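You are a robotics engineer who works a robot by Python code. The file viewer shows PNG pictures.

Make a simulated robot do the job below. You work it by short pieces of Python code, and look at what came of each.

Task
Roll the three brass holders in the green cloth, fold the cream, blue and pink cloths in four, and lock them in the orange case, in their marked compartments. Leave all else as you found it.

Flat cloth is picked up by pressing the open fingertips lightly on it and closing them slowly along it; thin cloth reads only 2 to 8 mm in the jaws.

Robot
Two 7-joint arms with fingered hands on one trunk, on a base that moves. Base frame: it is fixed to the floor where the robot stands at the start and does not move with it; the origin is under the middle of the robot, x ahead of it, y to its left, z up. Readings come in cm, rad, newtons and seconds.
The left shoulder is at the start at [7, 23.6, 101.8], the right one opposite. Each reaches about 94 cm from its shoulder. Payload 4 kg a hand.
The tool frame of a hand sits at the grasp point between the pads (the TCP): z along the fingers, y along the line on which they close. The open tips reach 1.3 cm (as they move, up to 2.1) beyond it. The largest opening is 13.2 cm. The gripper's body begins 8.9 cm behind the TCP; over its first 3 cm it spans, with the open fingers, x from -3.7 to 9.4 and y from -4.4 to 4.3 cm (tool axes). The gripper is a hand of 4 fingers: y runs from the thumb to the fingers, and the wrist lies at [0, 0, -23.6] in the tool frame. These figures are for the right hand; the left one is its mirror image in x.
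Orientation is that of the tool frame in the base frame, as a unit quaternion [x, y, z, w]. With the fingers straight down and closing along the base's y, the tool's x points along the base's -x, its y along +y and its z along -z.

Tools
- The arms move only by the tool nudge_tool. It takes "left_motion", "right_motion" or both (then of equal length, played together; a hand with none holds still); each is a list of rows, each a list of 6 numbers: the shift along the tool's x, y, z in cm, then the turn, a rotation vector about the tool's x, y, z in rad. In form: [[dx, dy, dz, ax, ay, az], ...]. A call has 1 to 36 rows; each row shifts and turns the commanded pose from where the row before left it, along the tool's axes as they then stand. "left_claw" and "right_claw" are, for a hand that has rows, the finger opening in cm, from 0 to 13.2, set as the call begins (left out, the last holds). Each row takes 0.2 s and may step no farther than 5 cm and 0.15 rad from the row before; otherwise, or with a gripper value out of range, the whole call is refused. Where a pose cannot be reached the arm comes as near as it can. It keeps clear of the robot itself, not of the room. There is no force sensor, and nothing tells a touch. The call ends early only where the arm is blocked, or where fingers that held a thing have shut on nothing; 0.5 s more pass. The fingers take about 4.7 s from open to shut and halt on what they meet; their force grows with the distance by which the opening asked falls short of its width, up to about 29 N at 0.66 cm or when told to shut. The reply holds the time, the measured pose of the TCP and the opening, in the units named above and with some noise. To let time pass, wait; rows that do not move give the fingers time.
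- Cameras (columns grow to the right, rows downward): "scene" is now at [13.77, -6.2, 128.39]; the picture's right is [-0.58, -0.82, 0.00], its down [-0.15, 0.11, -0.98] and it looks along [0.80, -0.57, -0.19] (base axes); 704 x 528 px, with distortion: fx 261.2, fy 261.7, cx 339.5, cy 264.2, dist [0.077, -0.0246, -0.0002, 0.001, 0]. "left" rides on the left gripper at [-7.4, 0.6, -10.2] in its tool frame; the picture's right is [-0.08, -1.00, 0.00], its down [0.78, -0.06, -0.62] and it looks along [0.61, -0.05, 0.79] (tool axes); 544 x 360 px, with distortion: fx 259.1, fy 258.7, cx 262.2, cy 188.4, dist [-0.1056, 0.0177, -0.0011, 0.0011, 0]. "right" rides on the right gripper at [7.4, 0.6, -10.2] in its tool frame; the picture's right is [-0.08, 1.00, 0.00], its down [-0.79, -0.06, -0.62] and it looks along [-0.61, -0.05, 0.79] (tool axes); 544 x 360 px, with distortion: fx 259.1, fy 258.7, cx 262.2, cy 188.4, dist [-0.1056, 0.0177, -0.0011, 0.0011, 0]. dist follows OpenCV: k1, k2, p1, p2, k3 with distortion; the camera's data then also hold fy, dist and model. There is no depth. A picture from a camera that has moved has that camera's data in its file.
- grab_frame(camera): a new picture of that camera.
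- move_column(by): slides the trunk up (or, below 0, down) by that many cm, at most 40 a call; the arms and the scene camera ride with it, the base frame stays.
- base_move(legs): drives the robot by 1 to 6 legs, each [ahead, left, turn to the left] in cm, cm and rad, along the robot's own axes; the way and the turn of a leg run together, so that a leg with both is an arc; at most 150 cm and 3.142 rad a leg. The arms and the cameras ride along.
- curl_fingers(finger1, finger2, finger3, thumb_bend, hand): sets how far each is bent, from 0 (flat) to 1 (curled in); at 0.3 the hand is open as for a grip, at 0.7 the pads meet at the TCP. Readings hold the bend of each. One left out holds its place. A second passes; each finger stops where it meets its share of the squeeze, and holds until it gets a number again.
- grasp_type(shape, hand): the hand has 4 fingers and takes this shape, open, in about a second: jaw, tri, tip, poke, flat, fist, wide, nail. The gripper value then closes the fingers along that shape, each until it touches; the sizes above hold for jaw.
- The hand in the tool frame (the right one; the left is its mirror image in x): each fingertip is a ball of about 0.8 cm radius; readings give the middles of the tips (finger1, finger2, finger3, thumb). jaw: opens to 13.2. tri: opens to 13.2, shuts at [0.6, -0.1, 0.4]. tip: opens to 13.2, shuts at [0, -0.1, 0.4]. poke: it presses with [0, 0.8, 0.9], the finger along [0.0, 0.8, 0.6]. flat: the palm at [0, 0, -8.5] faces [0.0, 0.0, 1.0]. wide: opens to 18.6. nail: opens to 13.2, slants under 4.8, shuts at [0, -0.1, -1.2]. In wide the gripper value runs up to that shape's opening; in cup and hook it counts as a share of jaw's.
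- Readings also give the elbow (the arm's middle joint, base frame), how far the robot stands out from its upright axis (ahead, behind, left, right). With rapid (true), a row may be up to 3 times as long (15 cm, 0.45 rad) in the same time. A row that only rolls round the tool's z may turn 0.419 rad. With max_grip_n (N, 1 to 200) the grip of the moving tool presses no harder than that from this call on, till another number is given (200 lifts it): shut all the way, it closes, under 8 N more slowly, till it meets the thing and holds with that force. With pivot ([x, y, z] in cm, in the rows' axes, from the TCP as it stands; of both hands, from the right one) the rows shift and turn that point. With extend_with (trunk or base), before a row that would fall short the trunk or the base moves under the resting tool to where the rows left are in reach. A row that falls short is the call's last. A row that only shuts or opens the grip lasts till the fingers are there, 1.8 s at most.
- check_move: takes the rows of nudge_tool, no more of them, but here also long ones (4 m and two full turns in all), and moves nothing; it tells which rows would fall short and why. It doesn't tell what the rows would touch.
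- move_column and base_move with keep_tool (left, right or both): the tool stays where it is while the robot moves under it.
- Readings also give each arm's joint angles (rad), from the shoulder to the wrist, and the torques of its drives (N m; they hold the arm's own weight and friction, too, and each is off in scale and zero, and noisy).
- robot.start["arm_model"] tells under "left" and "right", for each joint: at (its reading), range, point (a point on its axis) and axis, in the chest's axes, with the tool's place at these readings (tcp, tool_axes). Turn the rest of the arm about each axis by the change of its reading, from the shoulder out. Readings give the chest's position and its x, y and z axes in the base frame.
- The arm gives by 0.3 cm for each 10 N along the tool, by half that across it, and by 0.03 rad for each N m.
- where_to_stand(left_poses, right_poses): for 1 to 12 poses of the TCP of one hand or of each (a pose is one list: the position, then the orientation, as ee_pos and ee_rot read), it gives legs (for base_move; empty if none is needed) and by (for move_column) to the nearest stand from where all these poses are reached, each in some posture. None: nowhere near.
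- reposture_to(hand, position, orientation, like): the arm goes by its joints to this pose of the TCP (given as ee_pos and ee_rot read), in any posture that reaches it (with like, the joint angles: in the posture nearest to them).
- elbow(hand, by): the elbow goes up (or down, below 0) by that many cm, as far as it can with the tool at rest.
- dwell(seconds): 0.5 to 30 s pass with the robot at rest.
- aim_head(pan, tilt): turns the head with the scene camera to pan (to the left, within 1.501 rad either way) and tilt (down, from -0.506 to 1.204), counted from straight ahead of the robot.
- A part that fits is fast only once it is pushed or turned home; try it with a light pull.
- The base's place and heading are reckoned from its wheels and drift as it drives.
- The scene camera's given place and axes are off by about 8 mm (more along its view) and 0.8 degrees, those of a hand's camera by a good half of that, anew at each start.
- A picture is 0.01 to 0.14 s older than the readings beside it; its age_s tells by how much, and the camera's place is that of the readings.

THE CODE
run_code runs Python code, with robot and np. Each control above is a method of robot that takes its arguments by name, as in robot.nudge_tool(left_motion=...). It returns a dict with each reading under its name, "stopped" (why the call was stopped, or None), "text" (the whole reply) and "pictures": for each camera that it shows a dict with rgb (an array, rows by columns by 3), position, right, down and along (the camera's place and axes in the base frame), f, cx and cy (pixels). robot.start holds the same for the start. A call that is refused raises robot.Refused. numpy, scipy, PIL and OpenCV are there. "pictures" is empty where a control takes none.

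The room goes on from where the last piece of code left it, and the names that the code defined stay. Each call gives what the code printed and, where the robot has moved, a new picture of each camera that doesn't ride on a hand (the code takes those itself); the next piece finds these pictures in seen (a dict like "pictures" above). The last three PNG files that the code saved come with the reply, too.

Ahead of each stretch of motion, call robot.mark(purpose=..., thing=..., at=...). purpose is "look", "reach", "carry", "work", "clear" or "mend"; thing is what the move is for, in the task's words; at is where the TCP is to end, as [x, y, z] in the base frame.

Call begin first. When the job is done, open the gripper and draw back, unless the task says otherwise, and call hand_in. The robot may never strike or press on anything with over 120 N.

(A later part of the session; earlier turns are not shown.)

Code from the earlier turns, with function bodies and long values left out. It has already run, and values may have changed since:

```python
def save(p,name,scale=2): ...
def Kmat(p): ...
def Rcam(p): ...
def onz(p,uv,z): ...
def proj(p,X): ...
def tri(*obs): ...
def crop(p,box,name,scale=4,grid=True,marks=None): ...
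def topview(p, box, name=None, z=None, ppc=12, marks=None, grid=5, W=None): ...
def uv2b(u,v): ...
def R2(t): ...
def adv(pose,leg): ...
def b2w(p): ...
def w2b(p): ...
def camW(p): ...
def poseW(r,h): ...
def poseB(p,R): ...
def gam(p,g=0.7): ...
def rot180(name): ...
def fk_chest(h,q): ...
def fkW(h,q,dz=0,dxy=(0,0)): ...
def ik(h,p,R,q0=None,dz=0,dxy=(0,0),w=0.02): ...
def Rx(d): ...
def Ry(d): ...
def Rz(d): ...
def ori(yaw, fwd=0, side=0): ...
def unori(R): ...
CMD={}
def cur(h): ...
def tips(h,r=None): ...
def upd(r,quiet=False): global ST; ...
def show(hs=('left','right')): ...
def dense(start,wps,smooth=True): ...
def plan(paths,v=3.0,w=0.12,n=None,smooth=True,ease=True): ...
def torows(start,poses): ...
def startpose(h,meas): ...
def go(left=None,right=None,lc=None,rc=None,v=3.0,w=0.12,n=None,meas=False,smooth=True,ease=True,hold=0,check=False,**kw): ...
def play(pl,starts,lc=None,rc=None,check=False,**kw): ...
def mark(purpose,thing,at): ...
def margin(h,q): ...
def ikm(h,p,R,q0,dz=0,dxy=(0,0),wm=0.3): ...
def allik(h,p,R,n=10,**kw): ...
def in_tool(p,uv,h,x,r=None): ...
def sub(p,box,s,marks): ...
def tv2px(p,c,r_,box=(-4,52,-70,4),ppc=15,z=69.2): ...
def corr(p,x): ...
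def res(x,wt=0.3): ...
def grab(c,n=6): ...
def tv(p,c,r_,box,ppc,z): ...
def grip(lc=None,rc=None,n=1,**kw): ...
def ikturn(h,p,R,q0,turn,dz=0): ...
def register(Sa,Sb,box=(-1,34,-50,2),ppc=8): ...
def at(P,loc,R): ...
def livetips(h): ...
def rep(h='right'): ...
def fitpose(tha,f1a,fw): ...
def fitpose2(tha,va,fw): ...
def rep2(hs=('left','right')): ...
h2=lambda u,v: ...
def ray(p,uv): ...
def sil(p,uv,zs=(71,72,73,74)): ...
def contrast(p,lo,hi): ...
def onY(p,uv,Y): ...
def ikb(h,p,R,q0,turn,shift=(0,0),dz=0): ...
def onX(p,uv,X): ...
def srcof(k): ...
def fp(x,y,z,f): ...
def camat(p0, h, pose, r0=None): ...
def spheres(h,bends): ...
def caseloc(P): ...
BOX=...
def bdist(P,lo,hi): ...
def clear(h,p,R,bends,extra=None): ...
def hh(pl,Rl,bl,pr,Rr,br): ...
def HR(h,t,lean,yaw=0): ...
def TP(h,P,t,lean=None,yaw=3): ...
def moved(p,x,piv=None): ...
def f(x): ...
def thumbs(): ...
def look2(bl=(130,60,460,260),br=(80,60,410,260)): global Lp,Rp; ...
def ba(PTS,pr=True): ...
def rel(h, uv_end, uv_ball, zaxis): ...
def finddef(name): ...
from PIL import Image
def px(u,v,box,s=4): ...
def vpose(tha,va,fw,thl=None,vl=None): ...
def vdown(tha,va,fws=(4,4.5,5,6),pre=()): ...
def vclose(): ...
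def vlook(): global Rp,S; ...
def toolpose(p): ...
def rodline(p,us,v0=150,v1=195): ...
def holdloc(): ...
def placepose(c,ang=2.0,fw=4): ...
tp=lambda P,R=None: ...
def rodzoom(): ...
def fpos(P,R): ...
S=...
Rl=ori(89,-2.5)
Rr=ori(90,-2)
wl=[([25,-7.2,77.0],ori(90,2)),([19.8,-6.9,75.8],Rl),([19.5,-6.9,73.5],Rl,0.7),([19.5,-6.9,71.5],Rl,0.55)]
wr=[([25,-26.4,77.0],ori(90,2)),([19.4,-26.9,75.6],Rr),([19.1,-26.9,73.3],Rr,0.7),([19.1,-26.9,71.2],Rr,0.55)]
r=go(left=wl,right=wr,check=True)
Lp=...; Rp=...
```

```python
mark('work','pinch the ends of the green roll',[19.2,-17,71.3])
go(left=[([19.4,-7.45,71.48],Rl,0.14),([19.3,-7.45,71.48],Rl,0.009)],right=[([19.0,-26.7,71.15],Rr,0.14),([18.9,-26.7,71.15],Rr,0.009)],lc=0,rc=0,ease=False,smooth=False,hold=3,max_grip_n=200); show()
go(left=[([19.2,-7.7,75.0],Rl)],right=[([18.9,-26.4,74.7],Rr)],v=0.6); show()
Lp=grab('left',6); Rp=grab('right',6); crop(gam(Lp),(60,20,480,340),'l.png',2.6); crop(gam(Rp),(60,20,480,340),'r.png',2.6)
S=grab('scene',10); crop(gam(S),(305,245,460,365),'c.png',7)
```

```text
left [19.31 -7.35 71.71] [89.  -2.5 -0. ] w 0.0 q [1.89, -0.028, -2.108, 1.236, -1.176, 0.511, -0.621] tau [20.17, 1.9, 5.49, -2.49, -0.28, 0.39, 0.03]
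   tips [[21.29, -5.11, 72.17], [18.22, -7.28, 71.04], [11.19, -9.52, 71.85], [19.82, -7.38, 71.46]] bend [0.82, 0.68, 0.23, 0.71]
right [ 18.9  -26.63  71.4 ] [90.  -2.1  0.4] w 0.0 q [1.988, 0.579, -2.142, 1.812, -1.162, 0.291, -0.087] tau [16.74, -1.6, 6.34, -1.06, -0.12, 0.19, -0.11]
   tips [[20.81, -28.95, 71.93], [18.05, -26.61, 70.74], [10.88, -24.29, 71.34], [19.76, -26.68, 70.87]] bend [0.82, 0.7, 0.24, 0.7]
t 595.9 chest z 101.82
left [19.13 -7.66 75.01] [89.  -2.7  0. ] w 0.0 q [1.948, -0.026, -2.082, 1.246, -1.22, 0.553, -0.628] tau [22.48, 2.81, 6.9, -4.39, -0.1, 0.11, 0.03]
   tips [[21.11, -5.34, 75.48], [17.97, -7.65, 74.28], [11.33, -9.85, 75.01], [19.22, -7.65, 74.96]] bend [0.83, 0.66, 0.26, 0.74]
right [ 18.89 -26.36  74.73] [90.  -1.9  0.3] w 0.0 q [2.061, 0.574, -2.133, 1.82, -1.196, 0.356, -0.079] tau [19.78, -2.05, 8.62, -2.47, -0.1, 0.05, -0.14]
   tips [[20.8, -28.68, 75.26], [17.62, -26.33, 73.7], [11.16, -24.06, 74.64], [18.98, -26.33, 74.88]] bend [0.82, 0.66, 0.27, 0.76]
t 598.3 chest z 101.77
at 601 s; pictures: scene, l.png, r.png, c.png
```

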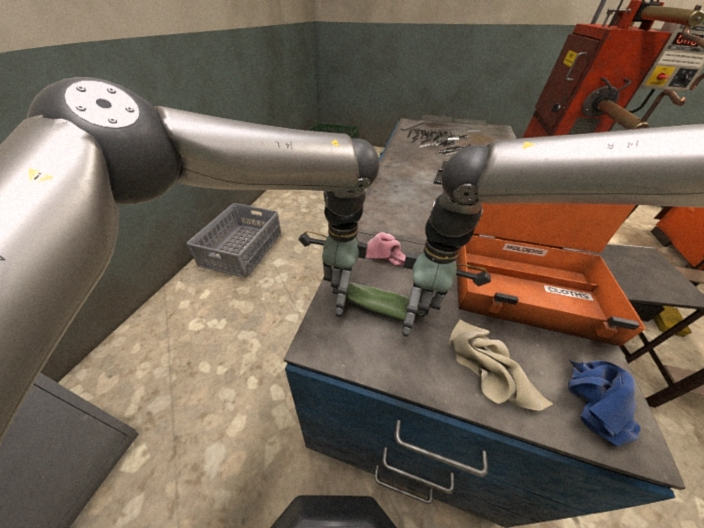

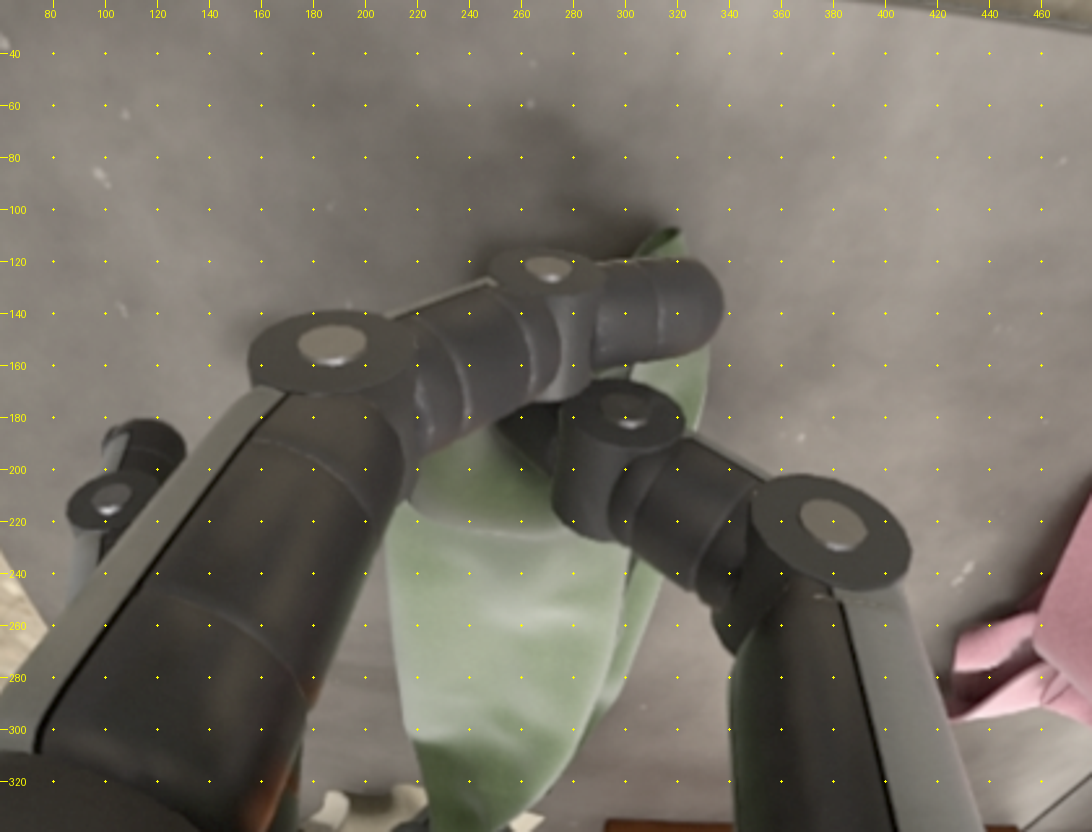

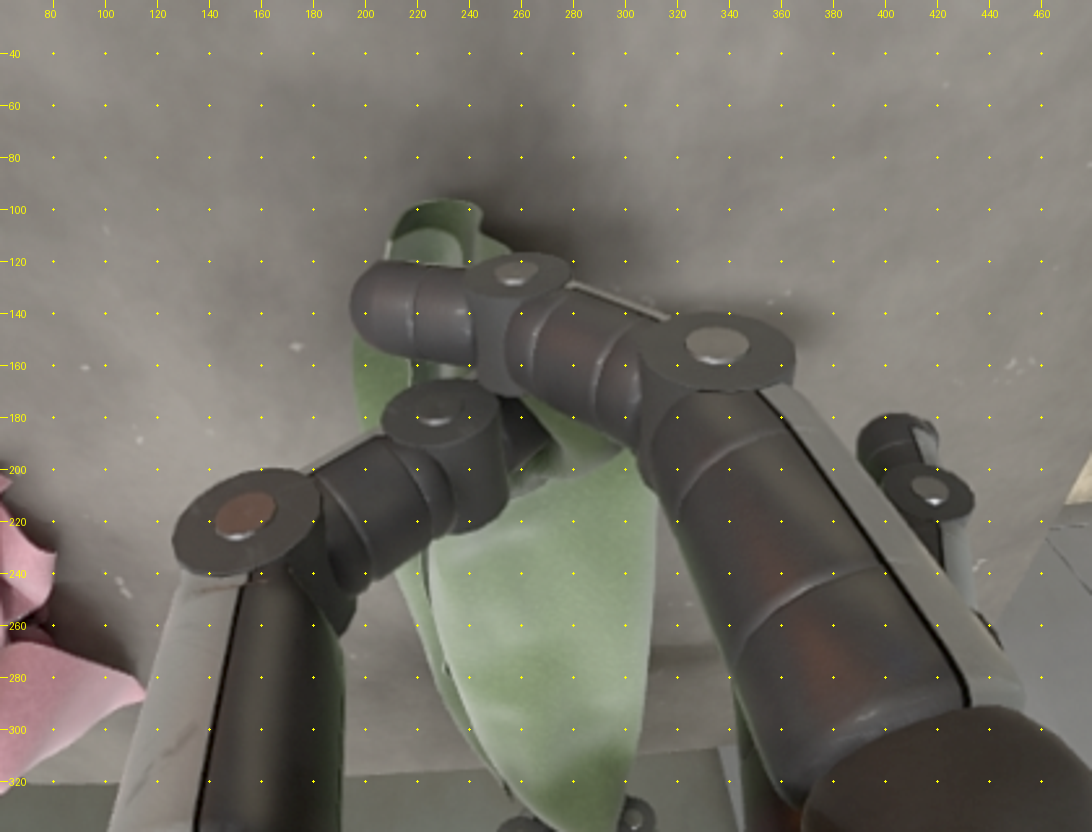

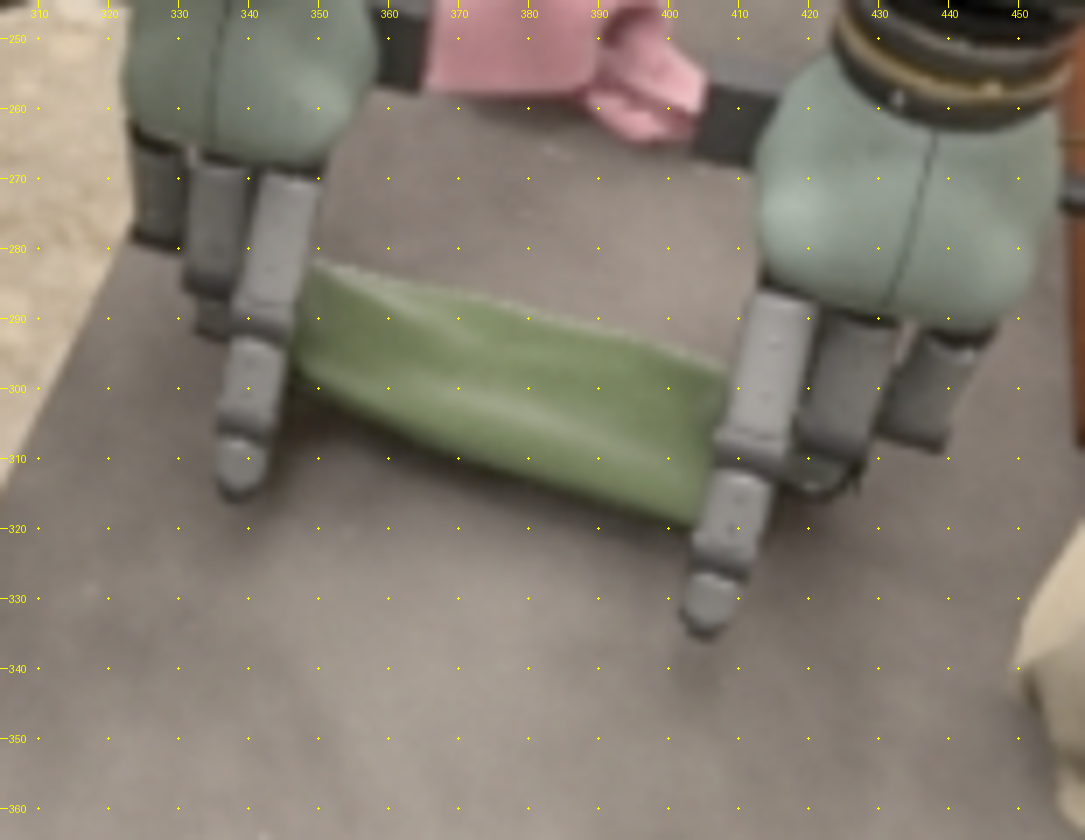

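```python
import time
for n in ['go','ori','grip','mark','upd','cur','tips','livetips','show','rep','rep2','grab','topview','crop','clear','proj','onz','at']:
    try:
        print('-----',n); print(finddef(n))
    except Exception as e:
        print(n,'ERR',e)
```

```text
----- go
[(12, "def go(left=None,right=None,lc=None,rc=None,v=3.0,w=0.12,n=None,meas=False,smooth=True,ease=True,hold=0,check=False,**kw):\n    paths={h:(startpose(h,meas),x) for h,x in (('left',left),('right',right)) if x is not None}\n    pl=plan(paths,v,w,n,smooth,ease)\n    for h in pl: pl[h]=pl[h]+[pl[h][-1]]*hold\n    return play(pl,{h:paths[h][0] for h in paths},lc,rc,check,**kw)\n")]
----- ori
[(12, 'def ori(yaw,fwd=0,side=0):\n    # yaw 0: tool y along +Y; yaw 90: tool y along -X (thumb far). fwd>0: fingers point to +X; side>0: fingers point to +Y\n    return Rx(side)@Ry(-fwd)@Rz(yaw)@RD\n')]
----- grip
[(25, 'def grip(lc=None,rc=None,n=1,**kw):\n    args={}\n    if lc is not None: args.update(left_motion=[[0]*6]*n,left_claw=float(lc))\n    if rc is not None: args.update(right_motion=[[0]*6]*n,right_claw=float(rc))\n    r=robot.nudge_tool(**args,**kw); upd(r); return r\n')]
----- mark
[(12, 'def mark(purpose,thing,at): robot.mark(purpose=purpose,thing=thing,at=[float(x) for x in w2b(at)])\n')]
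----- upd
[(12, "def upd(r,quiet=False):\n    global ST\n    ST={**ST,**{k:v for k,v in r.items() if k!='pictures'}}\n    if r.get('stopped'): print('STOPPED:',r['stopped'])\n    last=r['text'].strip().split('\\n')\n    ex=[l for l in last if not l.split(':')[0] in ST]\n    if ex and not r.get('stopped'): print('NOTE',ex)\n")]
----- cur
[(12, 'def cur(h): return poseW(ST,h)\n')]
----- tips
[(12, "def tips(h,r=None):\n    r=r or ST; p,R=poseW(r,h); return p+np.array(r[h+'_fingertips'])@R.T\n")]
----- livetips
[(43, "def livetips(h):\n    r=robot.check_move(**{h+'_motion':[[0]*6]})\n    l=[x for x in r['text'].split('\\n') if 'fingertips' in x][0]\n    return np.array([b2w(x) for x in json.loads(l.split(': ')[-1])])\n")]
----- show
[(12, "def show(hs=('left','right')):\n    for h in hs:\n        p,R=cur(h); print(h,p,unori(R),'w',ST[h+'_grip_width'],'q',ST[h+'_joint angles'],'tau',ST[h+'_joint torques'])\n        print('   tips',tips(h).round(2).tolist(),'bend',ST[h+'_bend'])\n    print('t',ST['time_s'],'chest z',ST['chest position'][2])\n")]
----- rep
[(52, "def rep(h='right'):\n    print('cmd z %.2f'%CMD[h][0][2],'meas',cur(h)[0],unori(cur(h)[1]),'tau',ST[h+'_joint torques'],'tips z',tips(h)[:,2])\n")]
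----- rep2
[(76, "def rep2(hs=('left','right')):\n    for h in hs: print(h,'cmd z %.2f'%CMD[h][0][2],'meas',cur(h)[0],unori(cur(h)[1]),'w',ST[h+'_grip_width'],'tau',ST[h+'_joint torques'],'tips z',tips(h)[:,2])\n")]
----- grab
[(2, "def grab(c,n=1):\n    ps=[robot.grab_frame(camera=c)['pictures'][c] for i in range(n)]\n    p=dict(ps[-1])\n    if n>1: p['rgb']=np.round(np.mean([q['rgb'].astype(float) for q in ps],0)).astype(np.uint8)\n    return p\n"), (10, "def grab(c,n=6):\n    ps=[robot.grab_frame(camera=c)['pictures'][c] for i in range(n)]\n    p=dict(ps[-1])\n    if n>1: p['rgb']=np.round(np.mean([q['rgb'].astype(float) for q in ps],0)).astype(np.uint8)\n    return camW(p)\n"), (20, "def grab(c,n=6):\n    ps=[robot.grab_frame(camera=c)['pictures'][c] for i in range(n)]\n    p=dict(ps[-1])\n    if n>1: p['rgb']=np.round(np.mean([q['rgb'].astype(float) for q in ps],0)).astype(np.uint8)\n    raw=camW(p); q=corr(raw,CAL[c]); q['raw']={k:v for k,v in raw.items() if k!='rgb'}; q['cam']=c\n    return q\n")]
----- topview
[(4, "def topview(p,box,name=None,z=None,ppc=12,marks=None,grid=5,W=None):\n    # box in work frame (x0,x1,y0,y1); picture: up = +x, left = +y\n    if z is None: z=ZT\n    x0,x1,y0,y1=box\n    H=int((x1-x0)*ppc);Wd=int((y1-y0)*ppc)\n    xs=x1-(np.arange(H)+.5)/ppc; ys=y1-(np.arange(Wd)+.5)/ppc\n    X,Y=np.meshgrid(xs,ys,indexing='ij')\n    P=np.stack([X.ravel(),Y.ravel(),np.full(X.size,z)],1)\n    if W is not None: P=W(P)\n    uv=proj(p,P).reshape(H,Wd,2).astype(np.float32)\n    out=cv2.remap(p['rgb'],uv[...,0],uv[...,1],cv2.INTER_CUBIC)\n    if name:\n        im=Image.fromarray(out); d=ImageDraw.Draw(im)\n        for x in np.arange(np.ceil(x0/grid)*grid,x1,grid):\n            r=(x1-x)*ppc; d.text((2,r-5),'%g'%x,fill=(255,255,0))\n            for y in np.arange(np.ceil(y0/grid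)*grid,y1,grid):\n                c=(y1-y)*ppc; d.ellipse([c-1.5,r-1.5,c+1.5,r+1.5],fill=(255,255,0))\n        for y in np.arange(np.ceil(y0/grid)*grid,y1,grid):\n            d.text(((y1-y)*ppc-8,2),'%g'%y,fill=(255,255,0))\n        if marks is not None:\n            for m in marks:\n                r=(x1-m[0])*ppc;c=(y1-m[1])*ppc; d.ellipse([c-5,r-5,c+5,r+5],outline=(0,255,255))\n        im.save(name)\n    return out\n")]
----- crop
[(2, "def crop(p,box,name,scale=4,grid=True,marks=None):\n    rgb=p['rgb'] if isinstance(p,dict) else p\n    x0,y0,x1,y1=box\n    im=Image.fromarray(rgb).crop(box).resize((int((x1-x0)*scale),int((y1-y0)*scale)),Image.BICUBIC)\n    d=ImageDraw.Draw(im)\n    if grid:\n        st=10 if scale>=5 else (20 if scale>=2.5 else 40)\n        for x in range((x0//st+1)*st,x1,st):\n            X=(x+.5-x0)*scale; d.line([X,0,X,7],fill=(255,255,0)); d.text((X-8,8),str(x),fill=(255,255,0))\n        for y in range((y0//st+1)*st,y1,st):\n            Y=(y+.5-y0)*scale; d.line([0,Y,7,Y],fill=(255,255,0)); d.text((9,Y-5),str(y),fill=(255,255,0))\n        for x in range((x0//st+1)*st,x1,st):\n            for y in range((y0//st+1)*st,y1,st):\n                X=(x+.5-x0)*scale;Y=(y+.5-y0)*scale; d.ellipse([X-1,Y-1,X+1,Y+1],fill=(255,255,0))\n    if marks is not None:\n        for u,v in marks:\n            X=(u+.5-x0)*scale;Y=(v+.5-y0)*scale; d.ellipse([X-4,Y-4,X+4,Y+4],outline=(0,255,255))\n    im.save(name)\n")]
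----- clear
[(147, "def clear(h,p,R,bends,extra=None):\n    sp,nm=spheres(h,bends); P=caseloc(p+sp[:,:3]@R.T); res={}\n    for k,(lo,hi) in {**BOX,**(extra or {})}.items():\n        d=bdist(P,lo,hi)-sp[:,3]; i=d.argmin(); res[k]=(round(float(d[i]),1),nm[i])\n    d=-(P-np.array([4.1,0,76.8]))@np.array([np.cos(.227),0,-np.sin(.227)])-sp[:,3]; d[P[:,2]<76]=9; i=d.argmin(); res['lid']=(round(float(d[i]),1),nm[i])\n    return res\n")]
----- proj
[(2, "def proj(p,X):\n    X=np.atleast_2d(np.array(X,float)); c=(X-np.array(p['position']))@Rcam(p)\n    x=c[:,0]/c[:,2]; y=c[:,1]/c[:,2]; k1,k2,p1,p2,k3=p['dist']; r2=x*x+y*y\n    g=1+k1*r2+k2*r2*r2+k3*r2**3\n    xd=x*g+2*p1*x*y+p2*(r2+2*x*x); yd=y*g+p1*(r2+2*y*y)+2*p2*x*y\n    out=np.stack([p['f']*xd+p['cx'],p.get('fy',p['f'])*yd+p['cy']],1)\n    out[(c[:,2]<=0)|(r2>3.2)]=-1e4\n    return out\n")]
----- onz
[(2, 'def onz(p,uv,z):\n    o,d=ray(p,uv); return o+d*(z-o[2])/d[2]\n')]
----- at
[(42, 'def at(P,loc,R): return np.array(P,float)-R@np.array(loc,float)\n')]
at 601 s; pictures: none, as the robot has not moved
```

```python
for n in ['plan','play','startpose','gam','save','contrast']:
    print(finddef(n)[-1][1])
ps=grab('scene'); pl=grab('left'); pr=grab('right')
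show()
Image.fromarray(ps['rgb']).resize((1408,1056),Image.BICUBIC).save('a.png')
Image.fromarray(pl['rgb']).resize((1088,720),Image.BICUBIC).save('b.png')
Image.fromarray(pr['rgb']).resize((1088,720),Image.BICUBIC).save('c.png')
```

```text
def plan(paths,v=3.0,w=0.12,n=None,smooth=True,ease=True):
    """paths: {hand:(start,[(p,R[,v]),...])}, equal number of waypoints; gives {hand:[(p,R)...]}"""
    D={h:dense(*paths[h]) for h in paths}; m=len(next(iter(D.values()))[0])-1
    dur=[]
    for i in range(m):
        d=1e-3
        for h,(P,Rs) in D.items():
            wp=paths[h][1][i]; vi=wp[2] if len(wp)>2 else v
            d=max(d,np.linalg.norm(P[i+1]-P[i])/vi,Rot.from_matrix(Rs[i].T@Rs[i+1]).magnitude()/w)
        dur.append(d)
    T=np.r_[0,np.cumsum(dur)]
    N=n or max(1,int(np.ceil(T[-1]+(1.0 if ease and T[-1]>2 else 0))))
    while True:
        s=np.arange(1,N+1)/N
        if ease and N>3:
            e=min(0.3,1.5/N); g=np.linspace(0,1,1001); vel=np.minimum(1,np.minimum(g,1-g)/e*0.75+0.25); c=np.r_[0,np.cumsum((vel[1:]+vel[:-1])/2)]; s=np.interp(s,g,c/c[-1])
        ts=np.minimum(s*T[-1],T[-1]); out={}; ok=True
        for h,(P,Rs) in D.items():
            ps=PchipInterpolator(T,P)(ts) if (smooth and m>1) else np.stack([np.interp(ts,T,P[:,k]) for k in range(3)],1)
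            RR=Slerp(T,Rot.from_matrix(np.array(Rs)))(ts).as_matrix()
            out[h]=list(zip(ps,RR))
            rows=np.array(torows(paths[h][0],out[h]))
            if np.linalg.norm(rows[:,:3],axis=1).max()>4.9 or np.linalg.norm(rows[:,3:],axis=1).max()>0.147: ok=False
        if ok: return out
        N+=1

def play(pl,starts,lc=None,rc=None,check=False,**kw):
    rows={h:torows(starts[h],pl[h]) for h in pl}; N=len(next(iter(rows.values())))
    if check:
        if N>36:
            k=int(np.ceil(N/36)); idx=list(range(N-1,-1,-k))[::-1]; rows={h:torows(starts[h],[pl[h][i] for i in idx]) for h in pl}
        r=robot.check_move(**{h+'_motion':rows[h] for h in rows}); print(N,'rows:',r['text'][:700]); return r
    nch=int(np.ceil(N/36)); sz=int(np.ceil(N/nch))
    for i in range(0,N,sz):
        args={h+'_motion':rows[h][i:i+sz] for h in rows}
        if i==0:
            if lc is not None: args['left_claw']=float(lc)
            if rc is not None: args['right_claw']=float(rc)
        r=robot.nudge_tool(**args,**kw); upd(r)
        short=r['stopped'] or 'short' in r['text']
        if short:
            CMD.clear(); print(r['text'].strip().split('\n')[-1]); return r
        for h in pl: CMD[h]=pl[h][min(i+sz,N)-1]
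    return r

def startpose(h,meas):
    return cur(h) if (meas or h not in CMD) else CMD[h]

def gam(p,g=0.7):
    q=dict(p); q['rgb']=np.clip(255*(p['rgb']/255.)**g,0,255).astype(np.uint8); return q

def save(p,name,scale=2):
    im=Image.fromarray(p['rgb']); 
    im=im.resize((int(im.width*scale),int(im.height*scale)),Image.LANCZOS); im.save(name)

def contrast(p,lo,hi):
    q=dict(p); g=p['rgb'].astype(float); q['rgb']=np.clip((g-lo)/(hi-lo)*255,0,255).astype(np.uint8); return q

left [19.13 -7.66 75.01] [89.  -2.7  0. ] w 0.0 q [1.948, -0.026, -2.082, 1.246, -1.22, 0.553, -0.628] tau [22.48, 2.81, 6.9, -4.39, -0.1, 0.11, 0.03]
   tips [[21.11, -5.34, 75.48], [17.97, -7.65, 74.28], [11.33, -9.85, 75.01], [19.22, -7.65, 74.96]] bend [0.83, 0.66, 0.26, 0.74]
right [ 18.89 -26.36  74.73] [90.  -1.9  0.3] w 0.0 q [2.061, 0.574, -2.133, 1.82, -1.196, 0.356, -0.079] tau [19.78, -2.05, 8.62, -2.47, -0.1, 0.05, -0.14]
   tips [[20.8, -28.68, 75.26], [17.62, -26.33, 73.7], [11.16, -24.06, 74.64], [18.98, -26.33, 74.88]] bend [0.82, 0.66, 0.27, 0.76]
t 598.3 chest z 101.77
at 605 s; pictures: a.png, b.png, c.png
```

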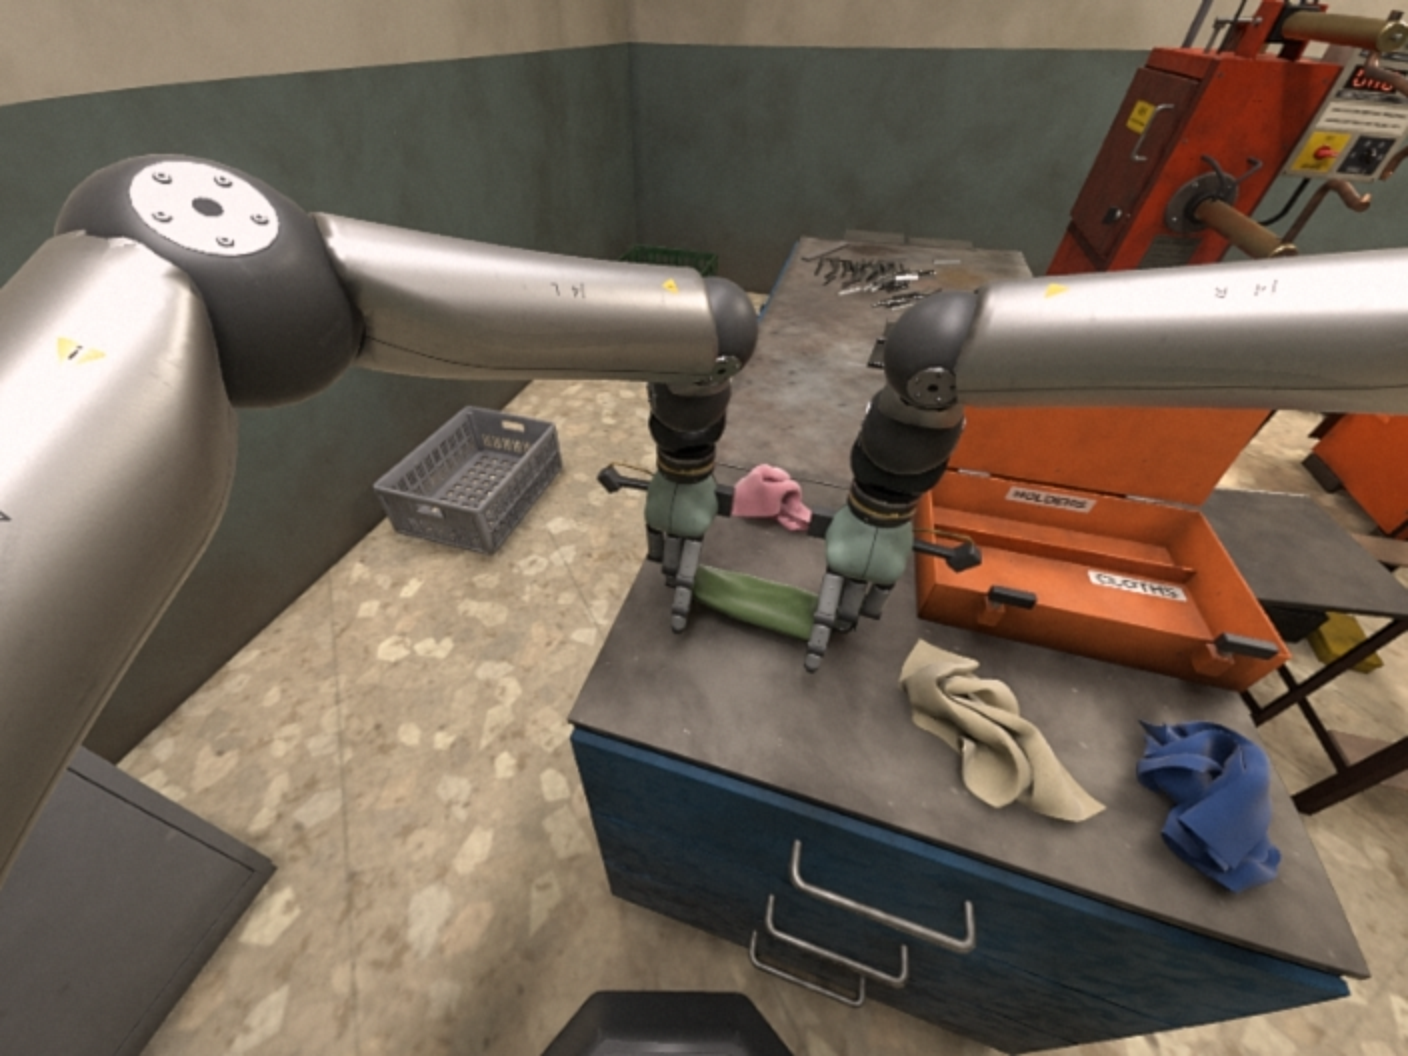

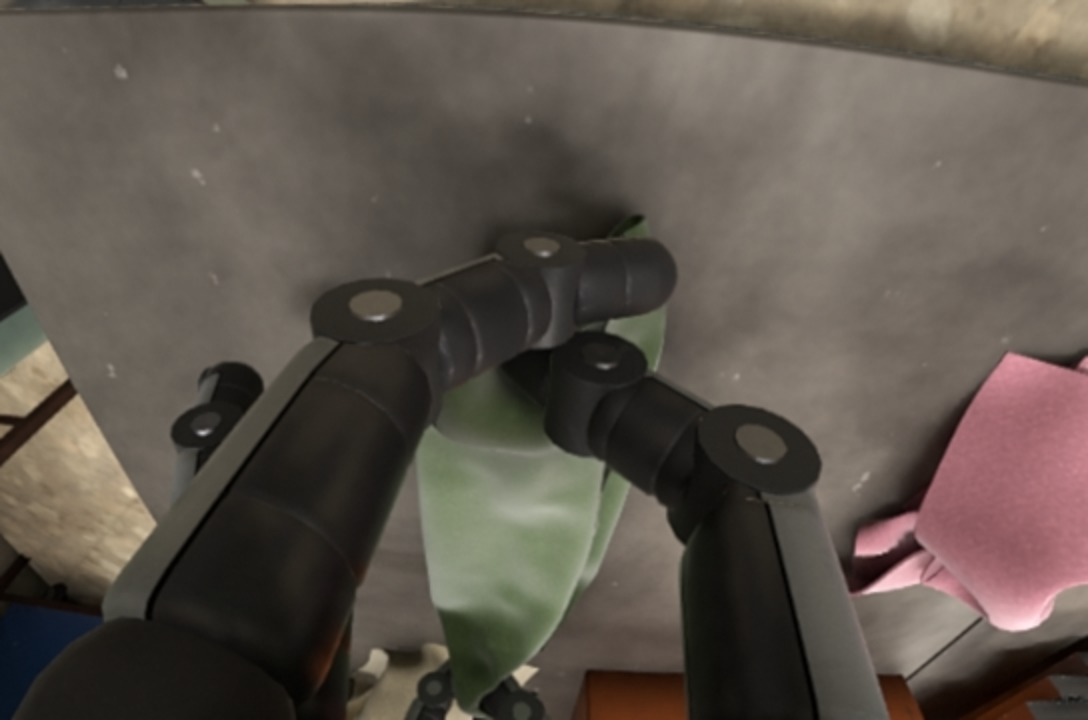

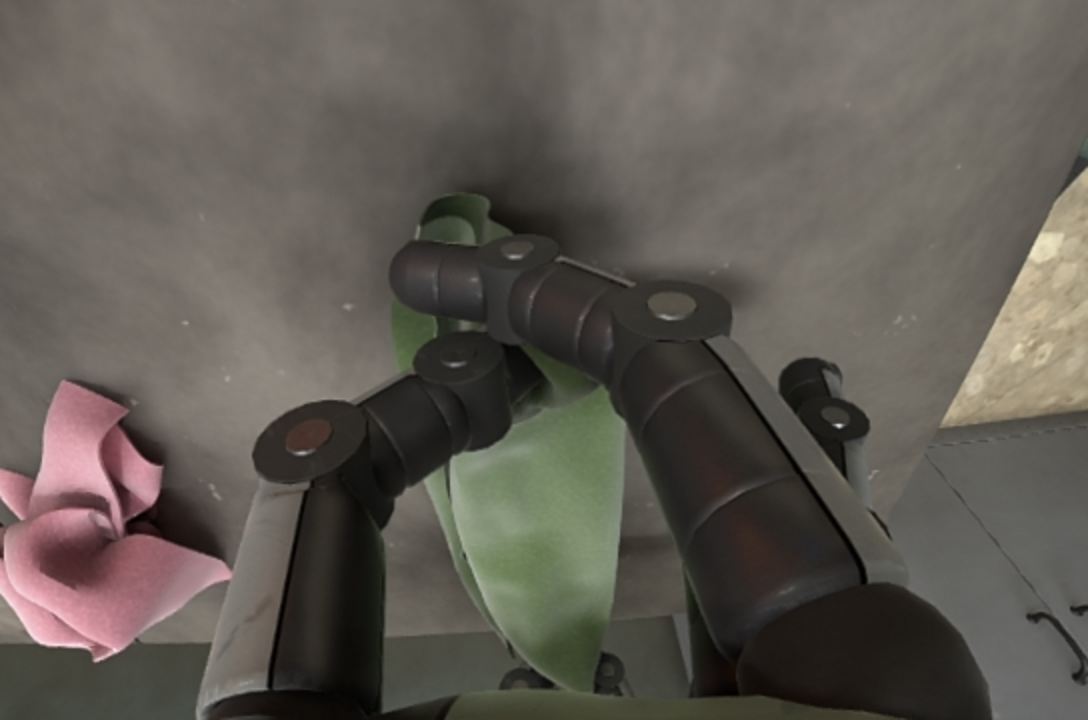

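```python
mark('carry','green cloth with the three holders',(44,-41.3,75))
r=robot.curl_fingers(finger3=0.58,hand='left'); upd(r)
r=robot.curl_fingers(finger3=0.58,hand='right'); upd(r)
show()
print(CMD.keys())
ps=grab('scene'); pl=grab('left'); pr=grab('right')
crop(gam(ps),(300,230,500,370),'a.png',scale=6,grid=False)
save(gam(pl),'b.png'); save(gam(pr),'c.png')
```

```text
left [19.12 -7.67 74.99] [89.  -2.7  0. ] w 1.54 q [1.948, -0.026, -2.082, 1.246, -1.218, 0.553, -0.627] tau [23.58, 2.81, 7.49, -3.91, -0.02, 0.06, 0.09]
   tips [[21.1, -5.34, 75.46], [17.96, -7.66, 74.26], [16.05, -9.95, 74.53], [19.21, -7.66, 74.94]] bend [0.83, 0.66, 0.56, 0.74]
right [ 18.89 -26.36  74.71] [90.  -1.9  0.3] w 1.5 q [2.059, 0.574, -2.133, 1.82, -1.196, 0.356, -0.079] tau [20.0, -1.82, 8.32, -2.48, -0.02, 0.09, -0.13]
   tips [[20.8, -28.68, 75.24], [17.62, -26.33, 73.68], [14.96, -24.04, 73.97], [18.98, -26.33, 74.86]] bend [0.82, 0.66, 0.5, 0.76]
t 608.1 chest z 101.77
dict_keys(['right', 'left'])
at 610 s; pictures: scene, a.png, b.png, c.png
```

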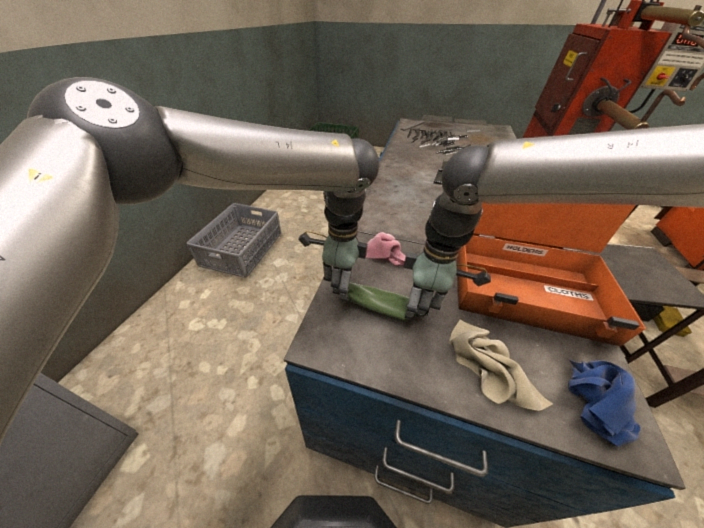

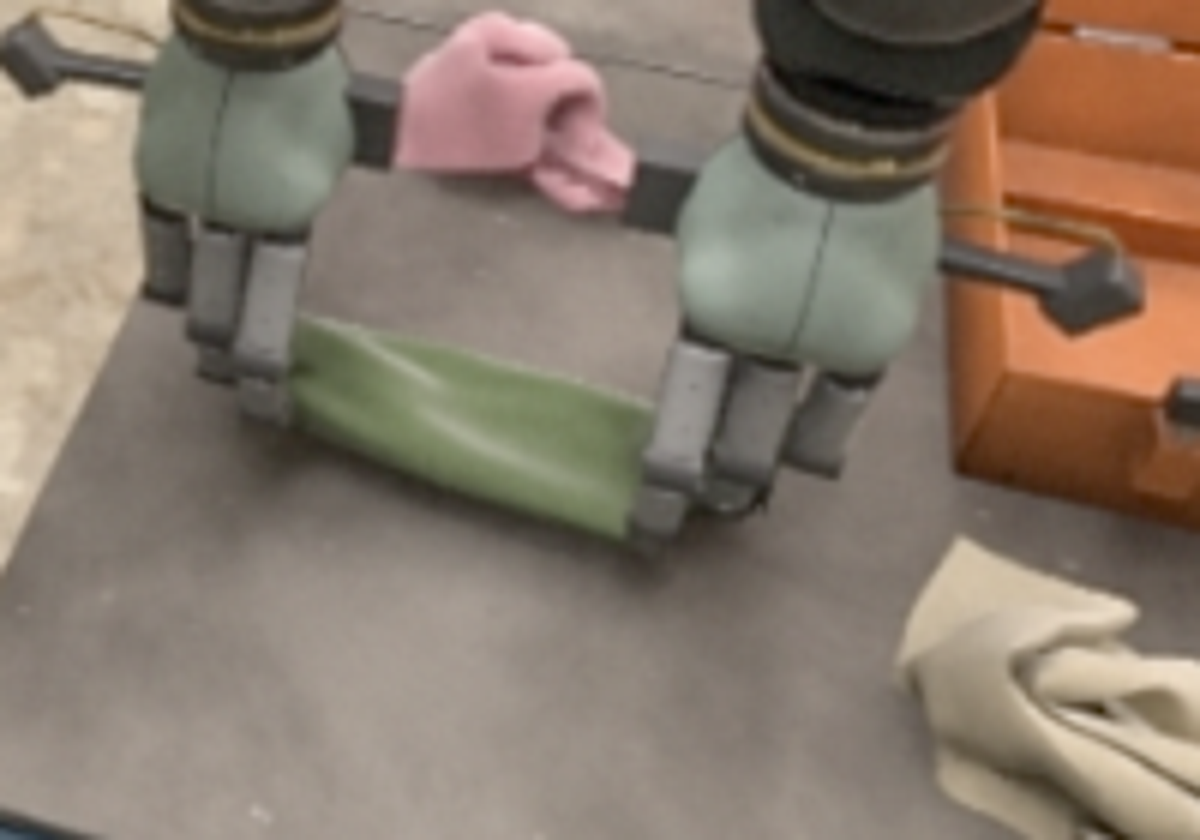

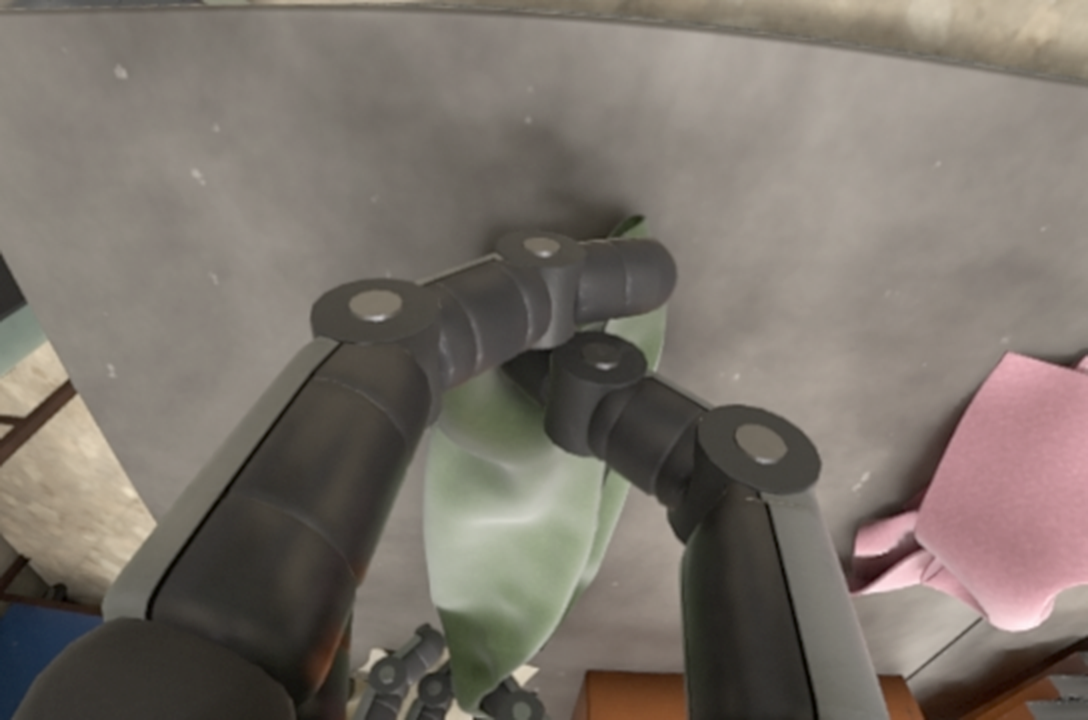

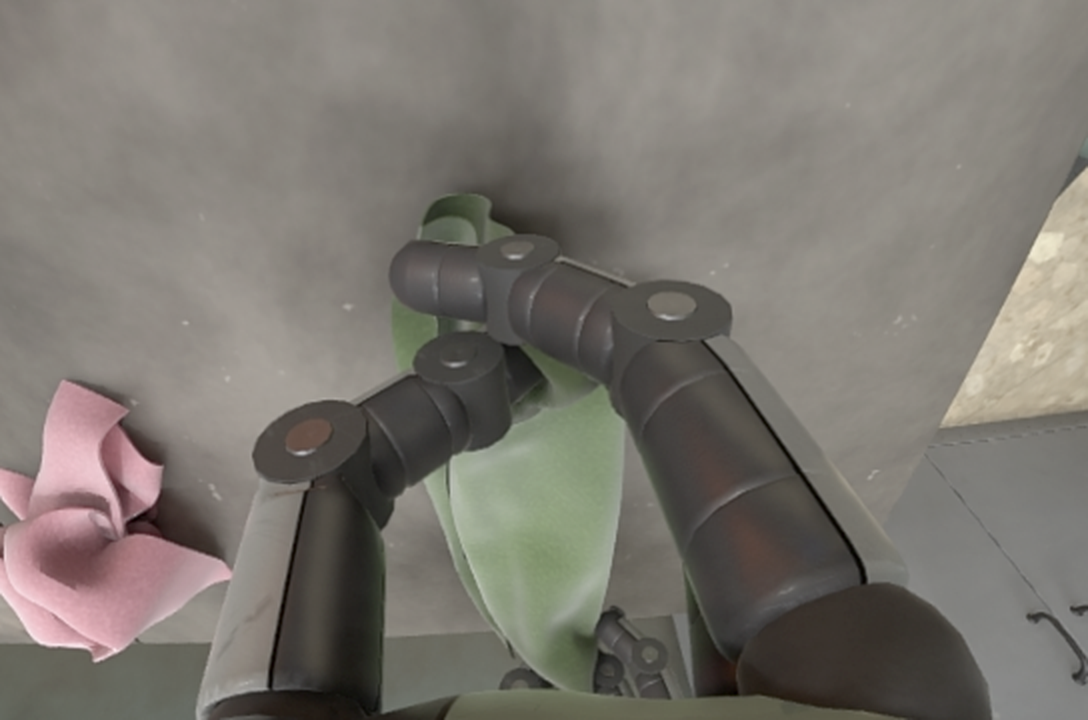

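```python
L=[((19.2,-7.7,79),ori(89,0,-1)),((19.5,-7.7,85.3),ori(90,8,-4))]
R_=[((18.9,-26.4,78.8),ori(90,0)),((19.3,-26.4,85.2),ori(90,8))]
r=go(left=L,right=R_,v=1.6,check=True)
if 'every row' in r['text']:
    r=go(left=L,right=R_,v=1.6,hold=2)
show()
ps=grab('scene'); pl=grab('left'); pr=grab('right')
crop(gam(ps),(300,200,500,340),'a.png',scale=6,grid=False)
save(gam(pl),'b.png'); save(gam(pr),'c.png')
```

```text
8 rows: every row is in reach
left fingertips at the last pose, as now bent (base frame): [[54.0, -19.5, 86.0], [55.0, -23.2, 84.3], [56.4, -25.7, 84.4], [55.4, -22.0, 85.3]]
right fingertips at the last pose, as now bent (base frame): [[75.3, -29.1, 86.1], [72.0, -30.8, 84.1], [69.2, -31.6, 84.3], [72.5, -29.8, 85.4]]
left [19.44 -7.62 85.27] [89.9  7.6 -4. ] w 1.54 q [2.105, 0.15, -1.925, 1.457, -1.22, 0.473, -0.524] tau [22.42, 2.14, 8.31, -4.32, 0.37, -0.1, 0.0]
   tips [[21.26, -5.22, 85.91], [18.43, -7.7, 84.35], [16.54, -10.02, 84.44], [19.54, -7.62, 85.23]] bend [0.83, 0.66, 0.57, 0.74]
right [ 19.29 -26.36  85.2 ] [90.   8.1  0.2] w 1.5 q [2.316, 0.578, -2.115, 1.934, -1.258, 0.389, 0.0] tau [18.25, -2.01, 7.37, -4.15, -0.08, -0.19, -0.14]
   tips [[21.07, -28.68, 86.06], [18.21, -26.33, 83.97], [16.41, -24.11, 84.3], [19.35, -26.33, 85.36]] bend [0.82, 0.66, 0.57, 0.76]
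t 615.6 chest z 101.8
at 617 s; pictures: scene, a.png, b.png, c.png
```

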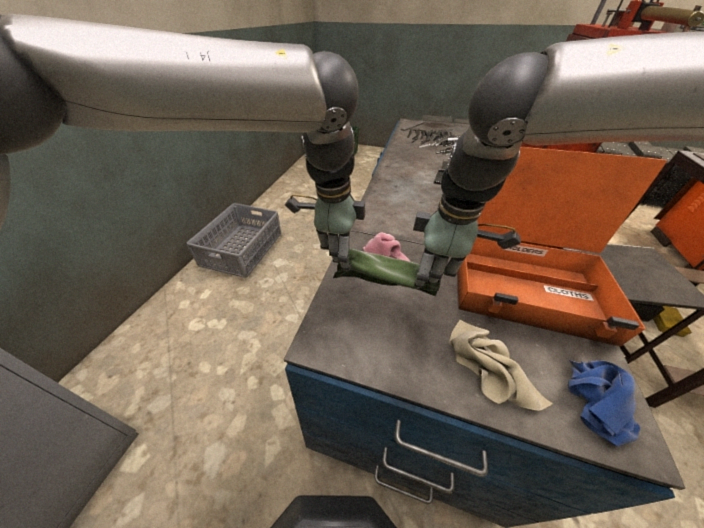

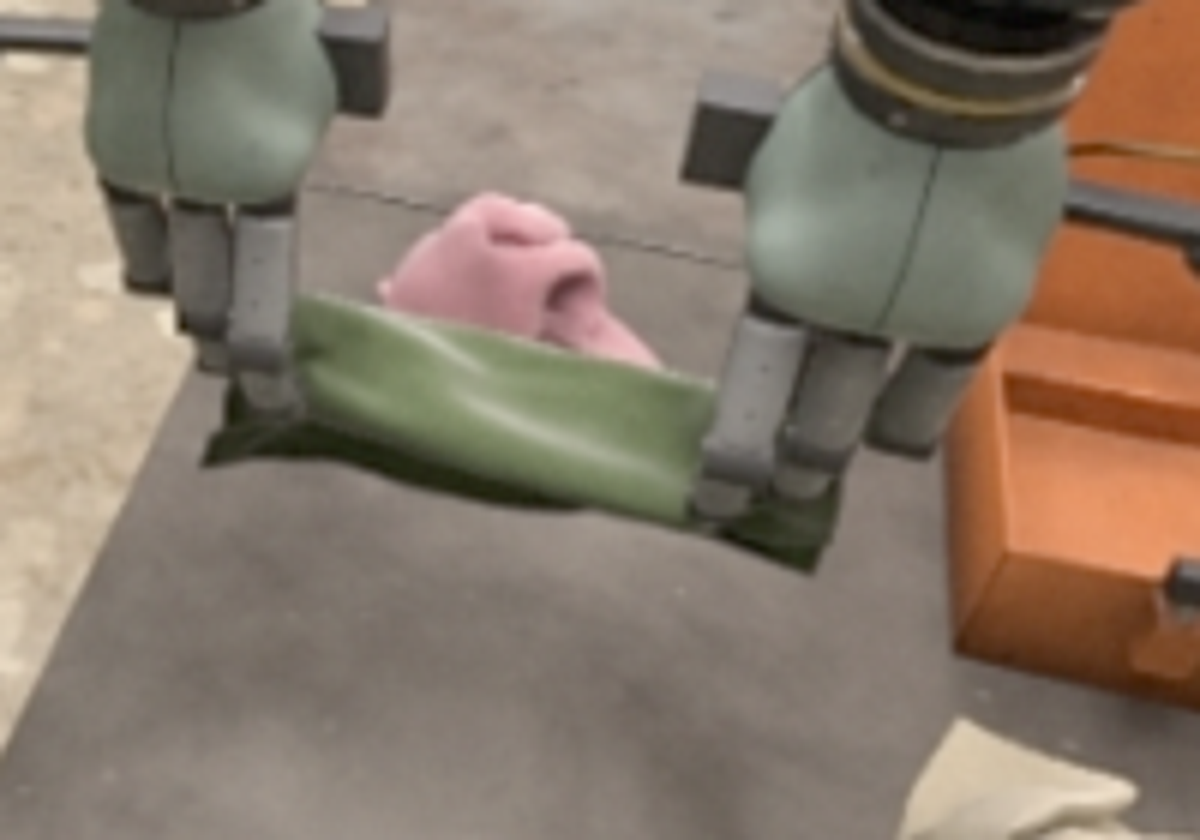

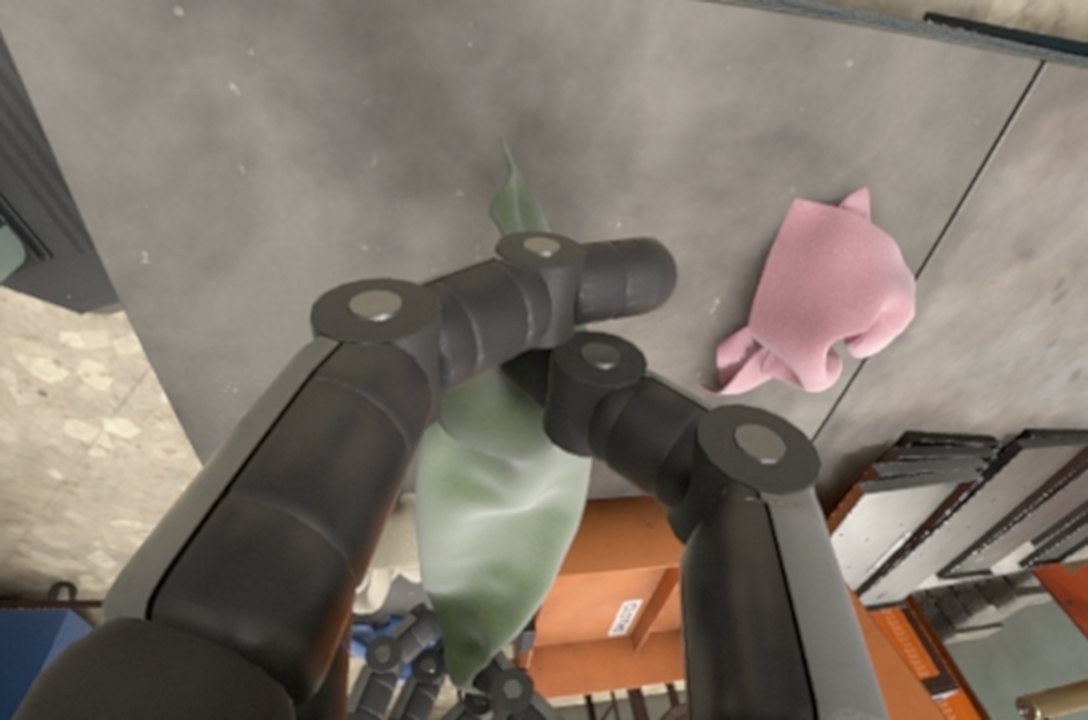

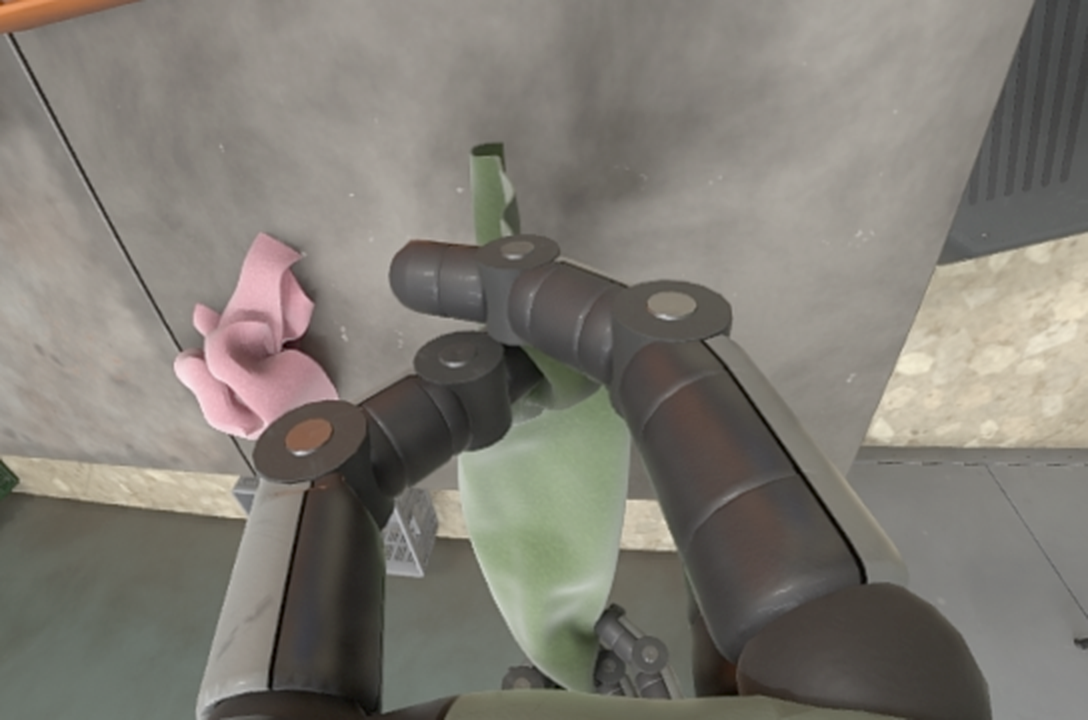

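```python
print(finddef('tri')[-1][1])
print(tri([(ps,(333.8,276.8)),(pl,(251,69))]))
print(tri([(ps,(435.0,294.9)),(pr,(243.5,71.5))]))
print(finddef('caseloc')[-1][1]); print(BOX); print(finddef('spheres')[-1][1])
```

```text
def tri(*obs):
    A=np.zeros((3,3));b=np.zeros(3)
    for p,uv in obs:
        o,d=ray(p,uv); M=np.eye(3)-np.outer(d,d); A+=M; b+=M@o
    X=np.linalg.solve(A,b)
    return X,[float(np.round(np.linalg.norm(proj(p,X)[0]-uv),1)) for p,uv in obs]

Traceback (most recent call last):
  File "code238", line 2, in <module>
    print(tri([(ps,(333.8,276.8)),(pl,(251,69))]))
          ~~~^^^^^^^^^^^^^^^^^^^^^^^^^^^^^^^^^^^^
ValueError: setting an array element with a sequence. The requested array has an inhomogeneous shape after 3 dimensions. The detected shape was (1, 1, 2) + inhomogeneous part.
at 617 s; pictures: none, as the robot has not moved
```

```python
print(tri((ps,(333.8,276.8)),(pl,(251,69))))
print(tri((ps,(435.0,294.9)),(pr,(243.5,71.5))))
print(finddef('caseloc')[-1][1]); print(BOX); print(finddef('spheres')[-1][1])
```

```text
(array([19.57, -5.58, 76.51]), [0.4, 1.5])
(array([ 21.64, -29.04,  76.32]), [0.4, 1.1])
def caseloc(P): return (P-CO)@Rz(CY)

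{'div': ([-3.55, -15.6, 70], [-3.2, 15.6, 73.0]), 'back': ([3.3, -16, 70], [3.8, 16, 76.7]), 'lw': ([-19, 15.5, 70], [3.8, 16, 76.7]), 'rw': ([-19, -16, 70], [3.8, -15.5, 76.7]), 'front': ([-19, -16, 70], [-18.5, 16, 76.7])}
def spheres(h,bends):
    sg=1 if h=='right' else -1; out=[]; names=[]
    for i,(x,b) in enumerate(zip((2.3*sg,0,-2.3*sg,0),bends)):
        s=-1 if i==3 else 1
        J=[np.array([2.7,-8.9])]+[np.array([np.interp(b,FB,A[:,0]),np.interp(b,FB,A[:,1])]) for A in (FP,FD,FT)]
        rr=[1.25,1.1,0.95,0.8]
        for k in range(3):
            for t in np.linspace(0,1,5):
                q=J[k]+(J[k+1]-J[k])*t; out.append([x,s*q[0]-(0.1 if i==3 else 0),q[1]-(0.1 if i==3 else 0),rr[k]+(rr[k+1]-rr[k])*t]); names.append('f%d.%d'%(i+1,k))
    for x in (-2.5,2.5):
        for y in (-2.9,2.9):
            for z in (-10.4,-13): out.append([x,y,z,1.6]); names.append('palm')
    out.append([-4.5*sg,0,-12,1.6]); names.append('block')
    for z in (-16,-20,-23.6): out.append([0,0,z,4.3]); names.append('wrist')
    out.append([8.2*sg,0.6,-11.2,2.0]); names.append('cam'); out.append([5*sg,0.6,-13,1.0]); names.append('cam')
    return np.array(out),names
at 617 s; pictures: none, as the robot has not moved
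```

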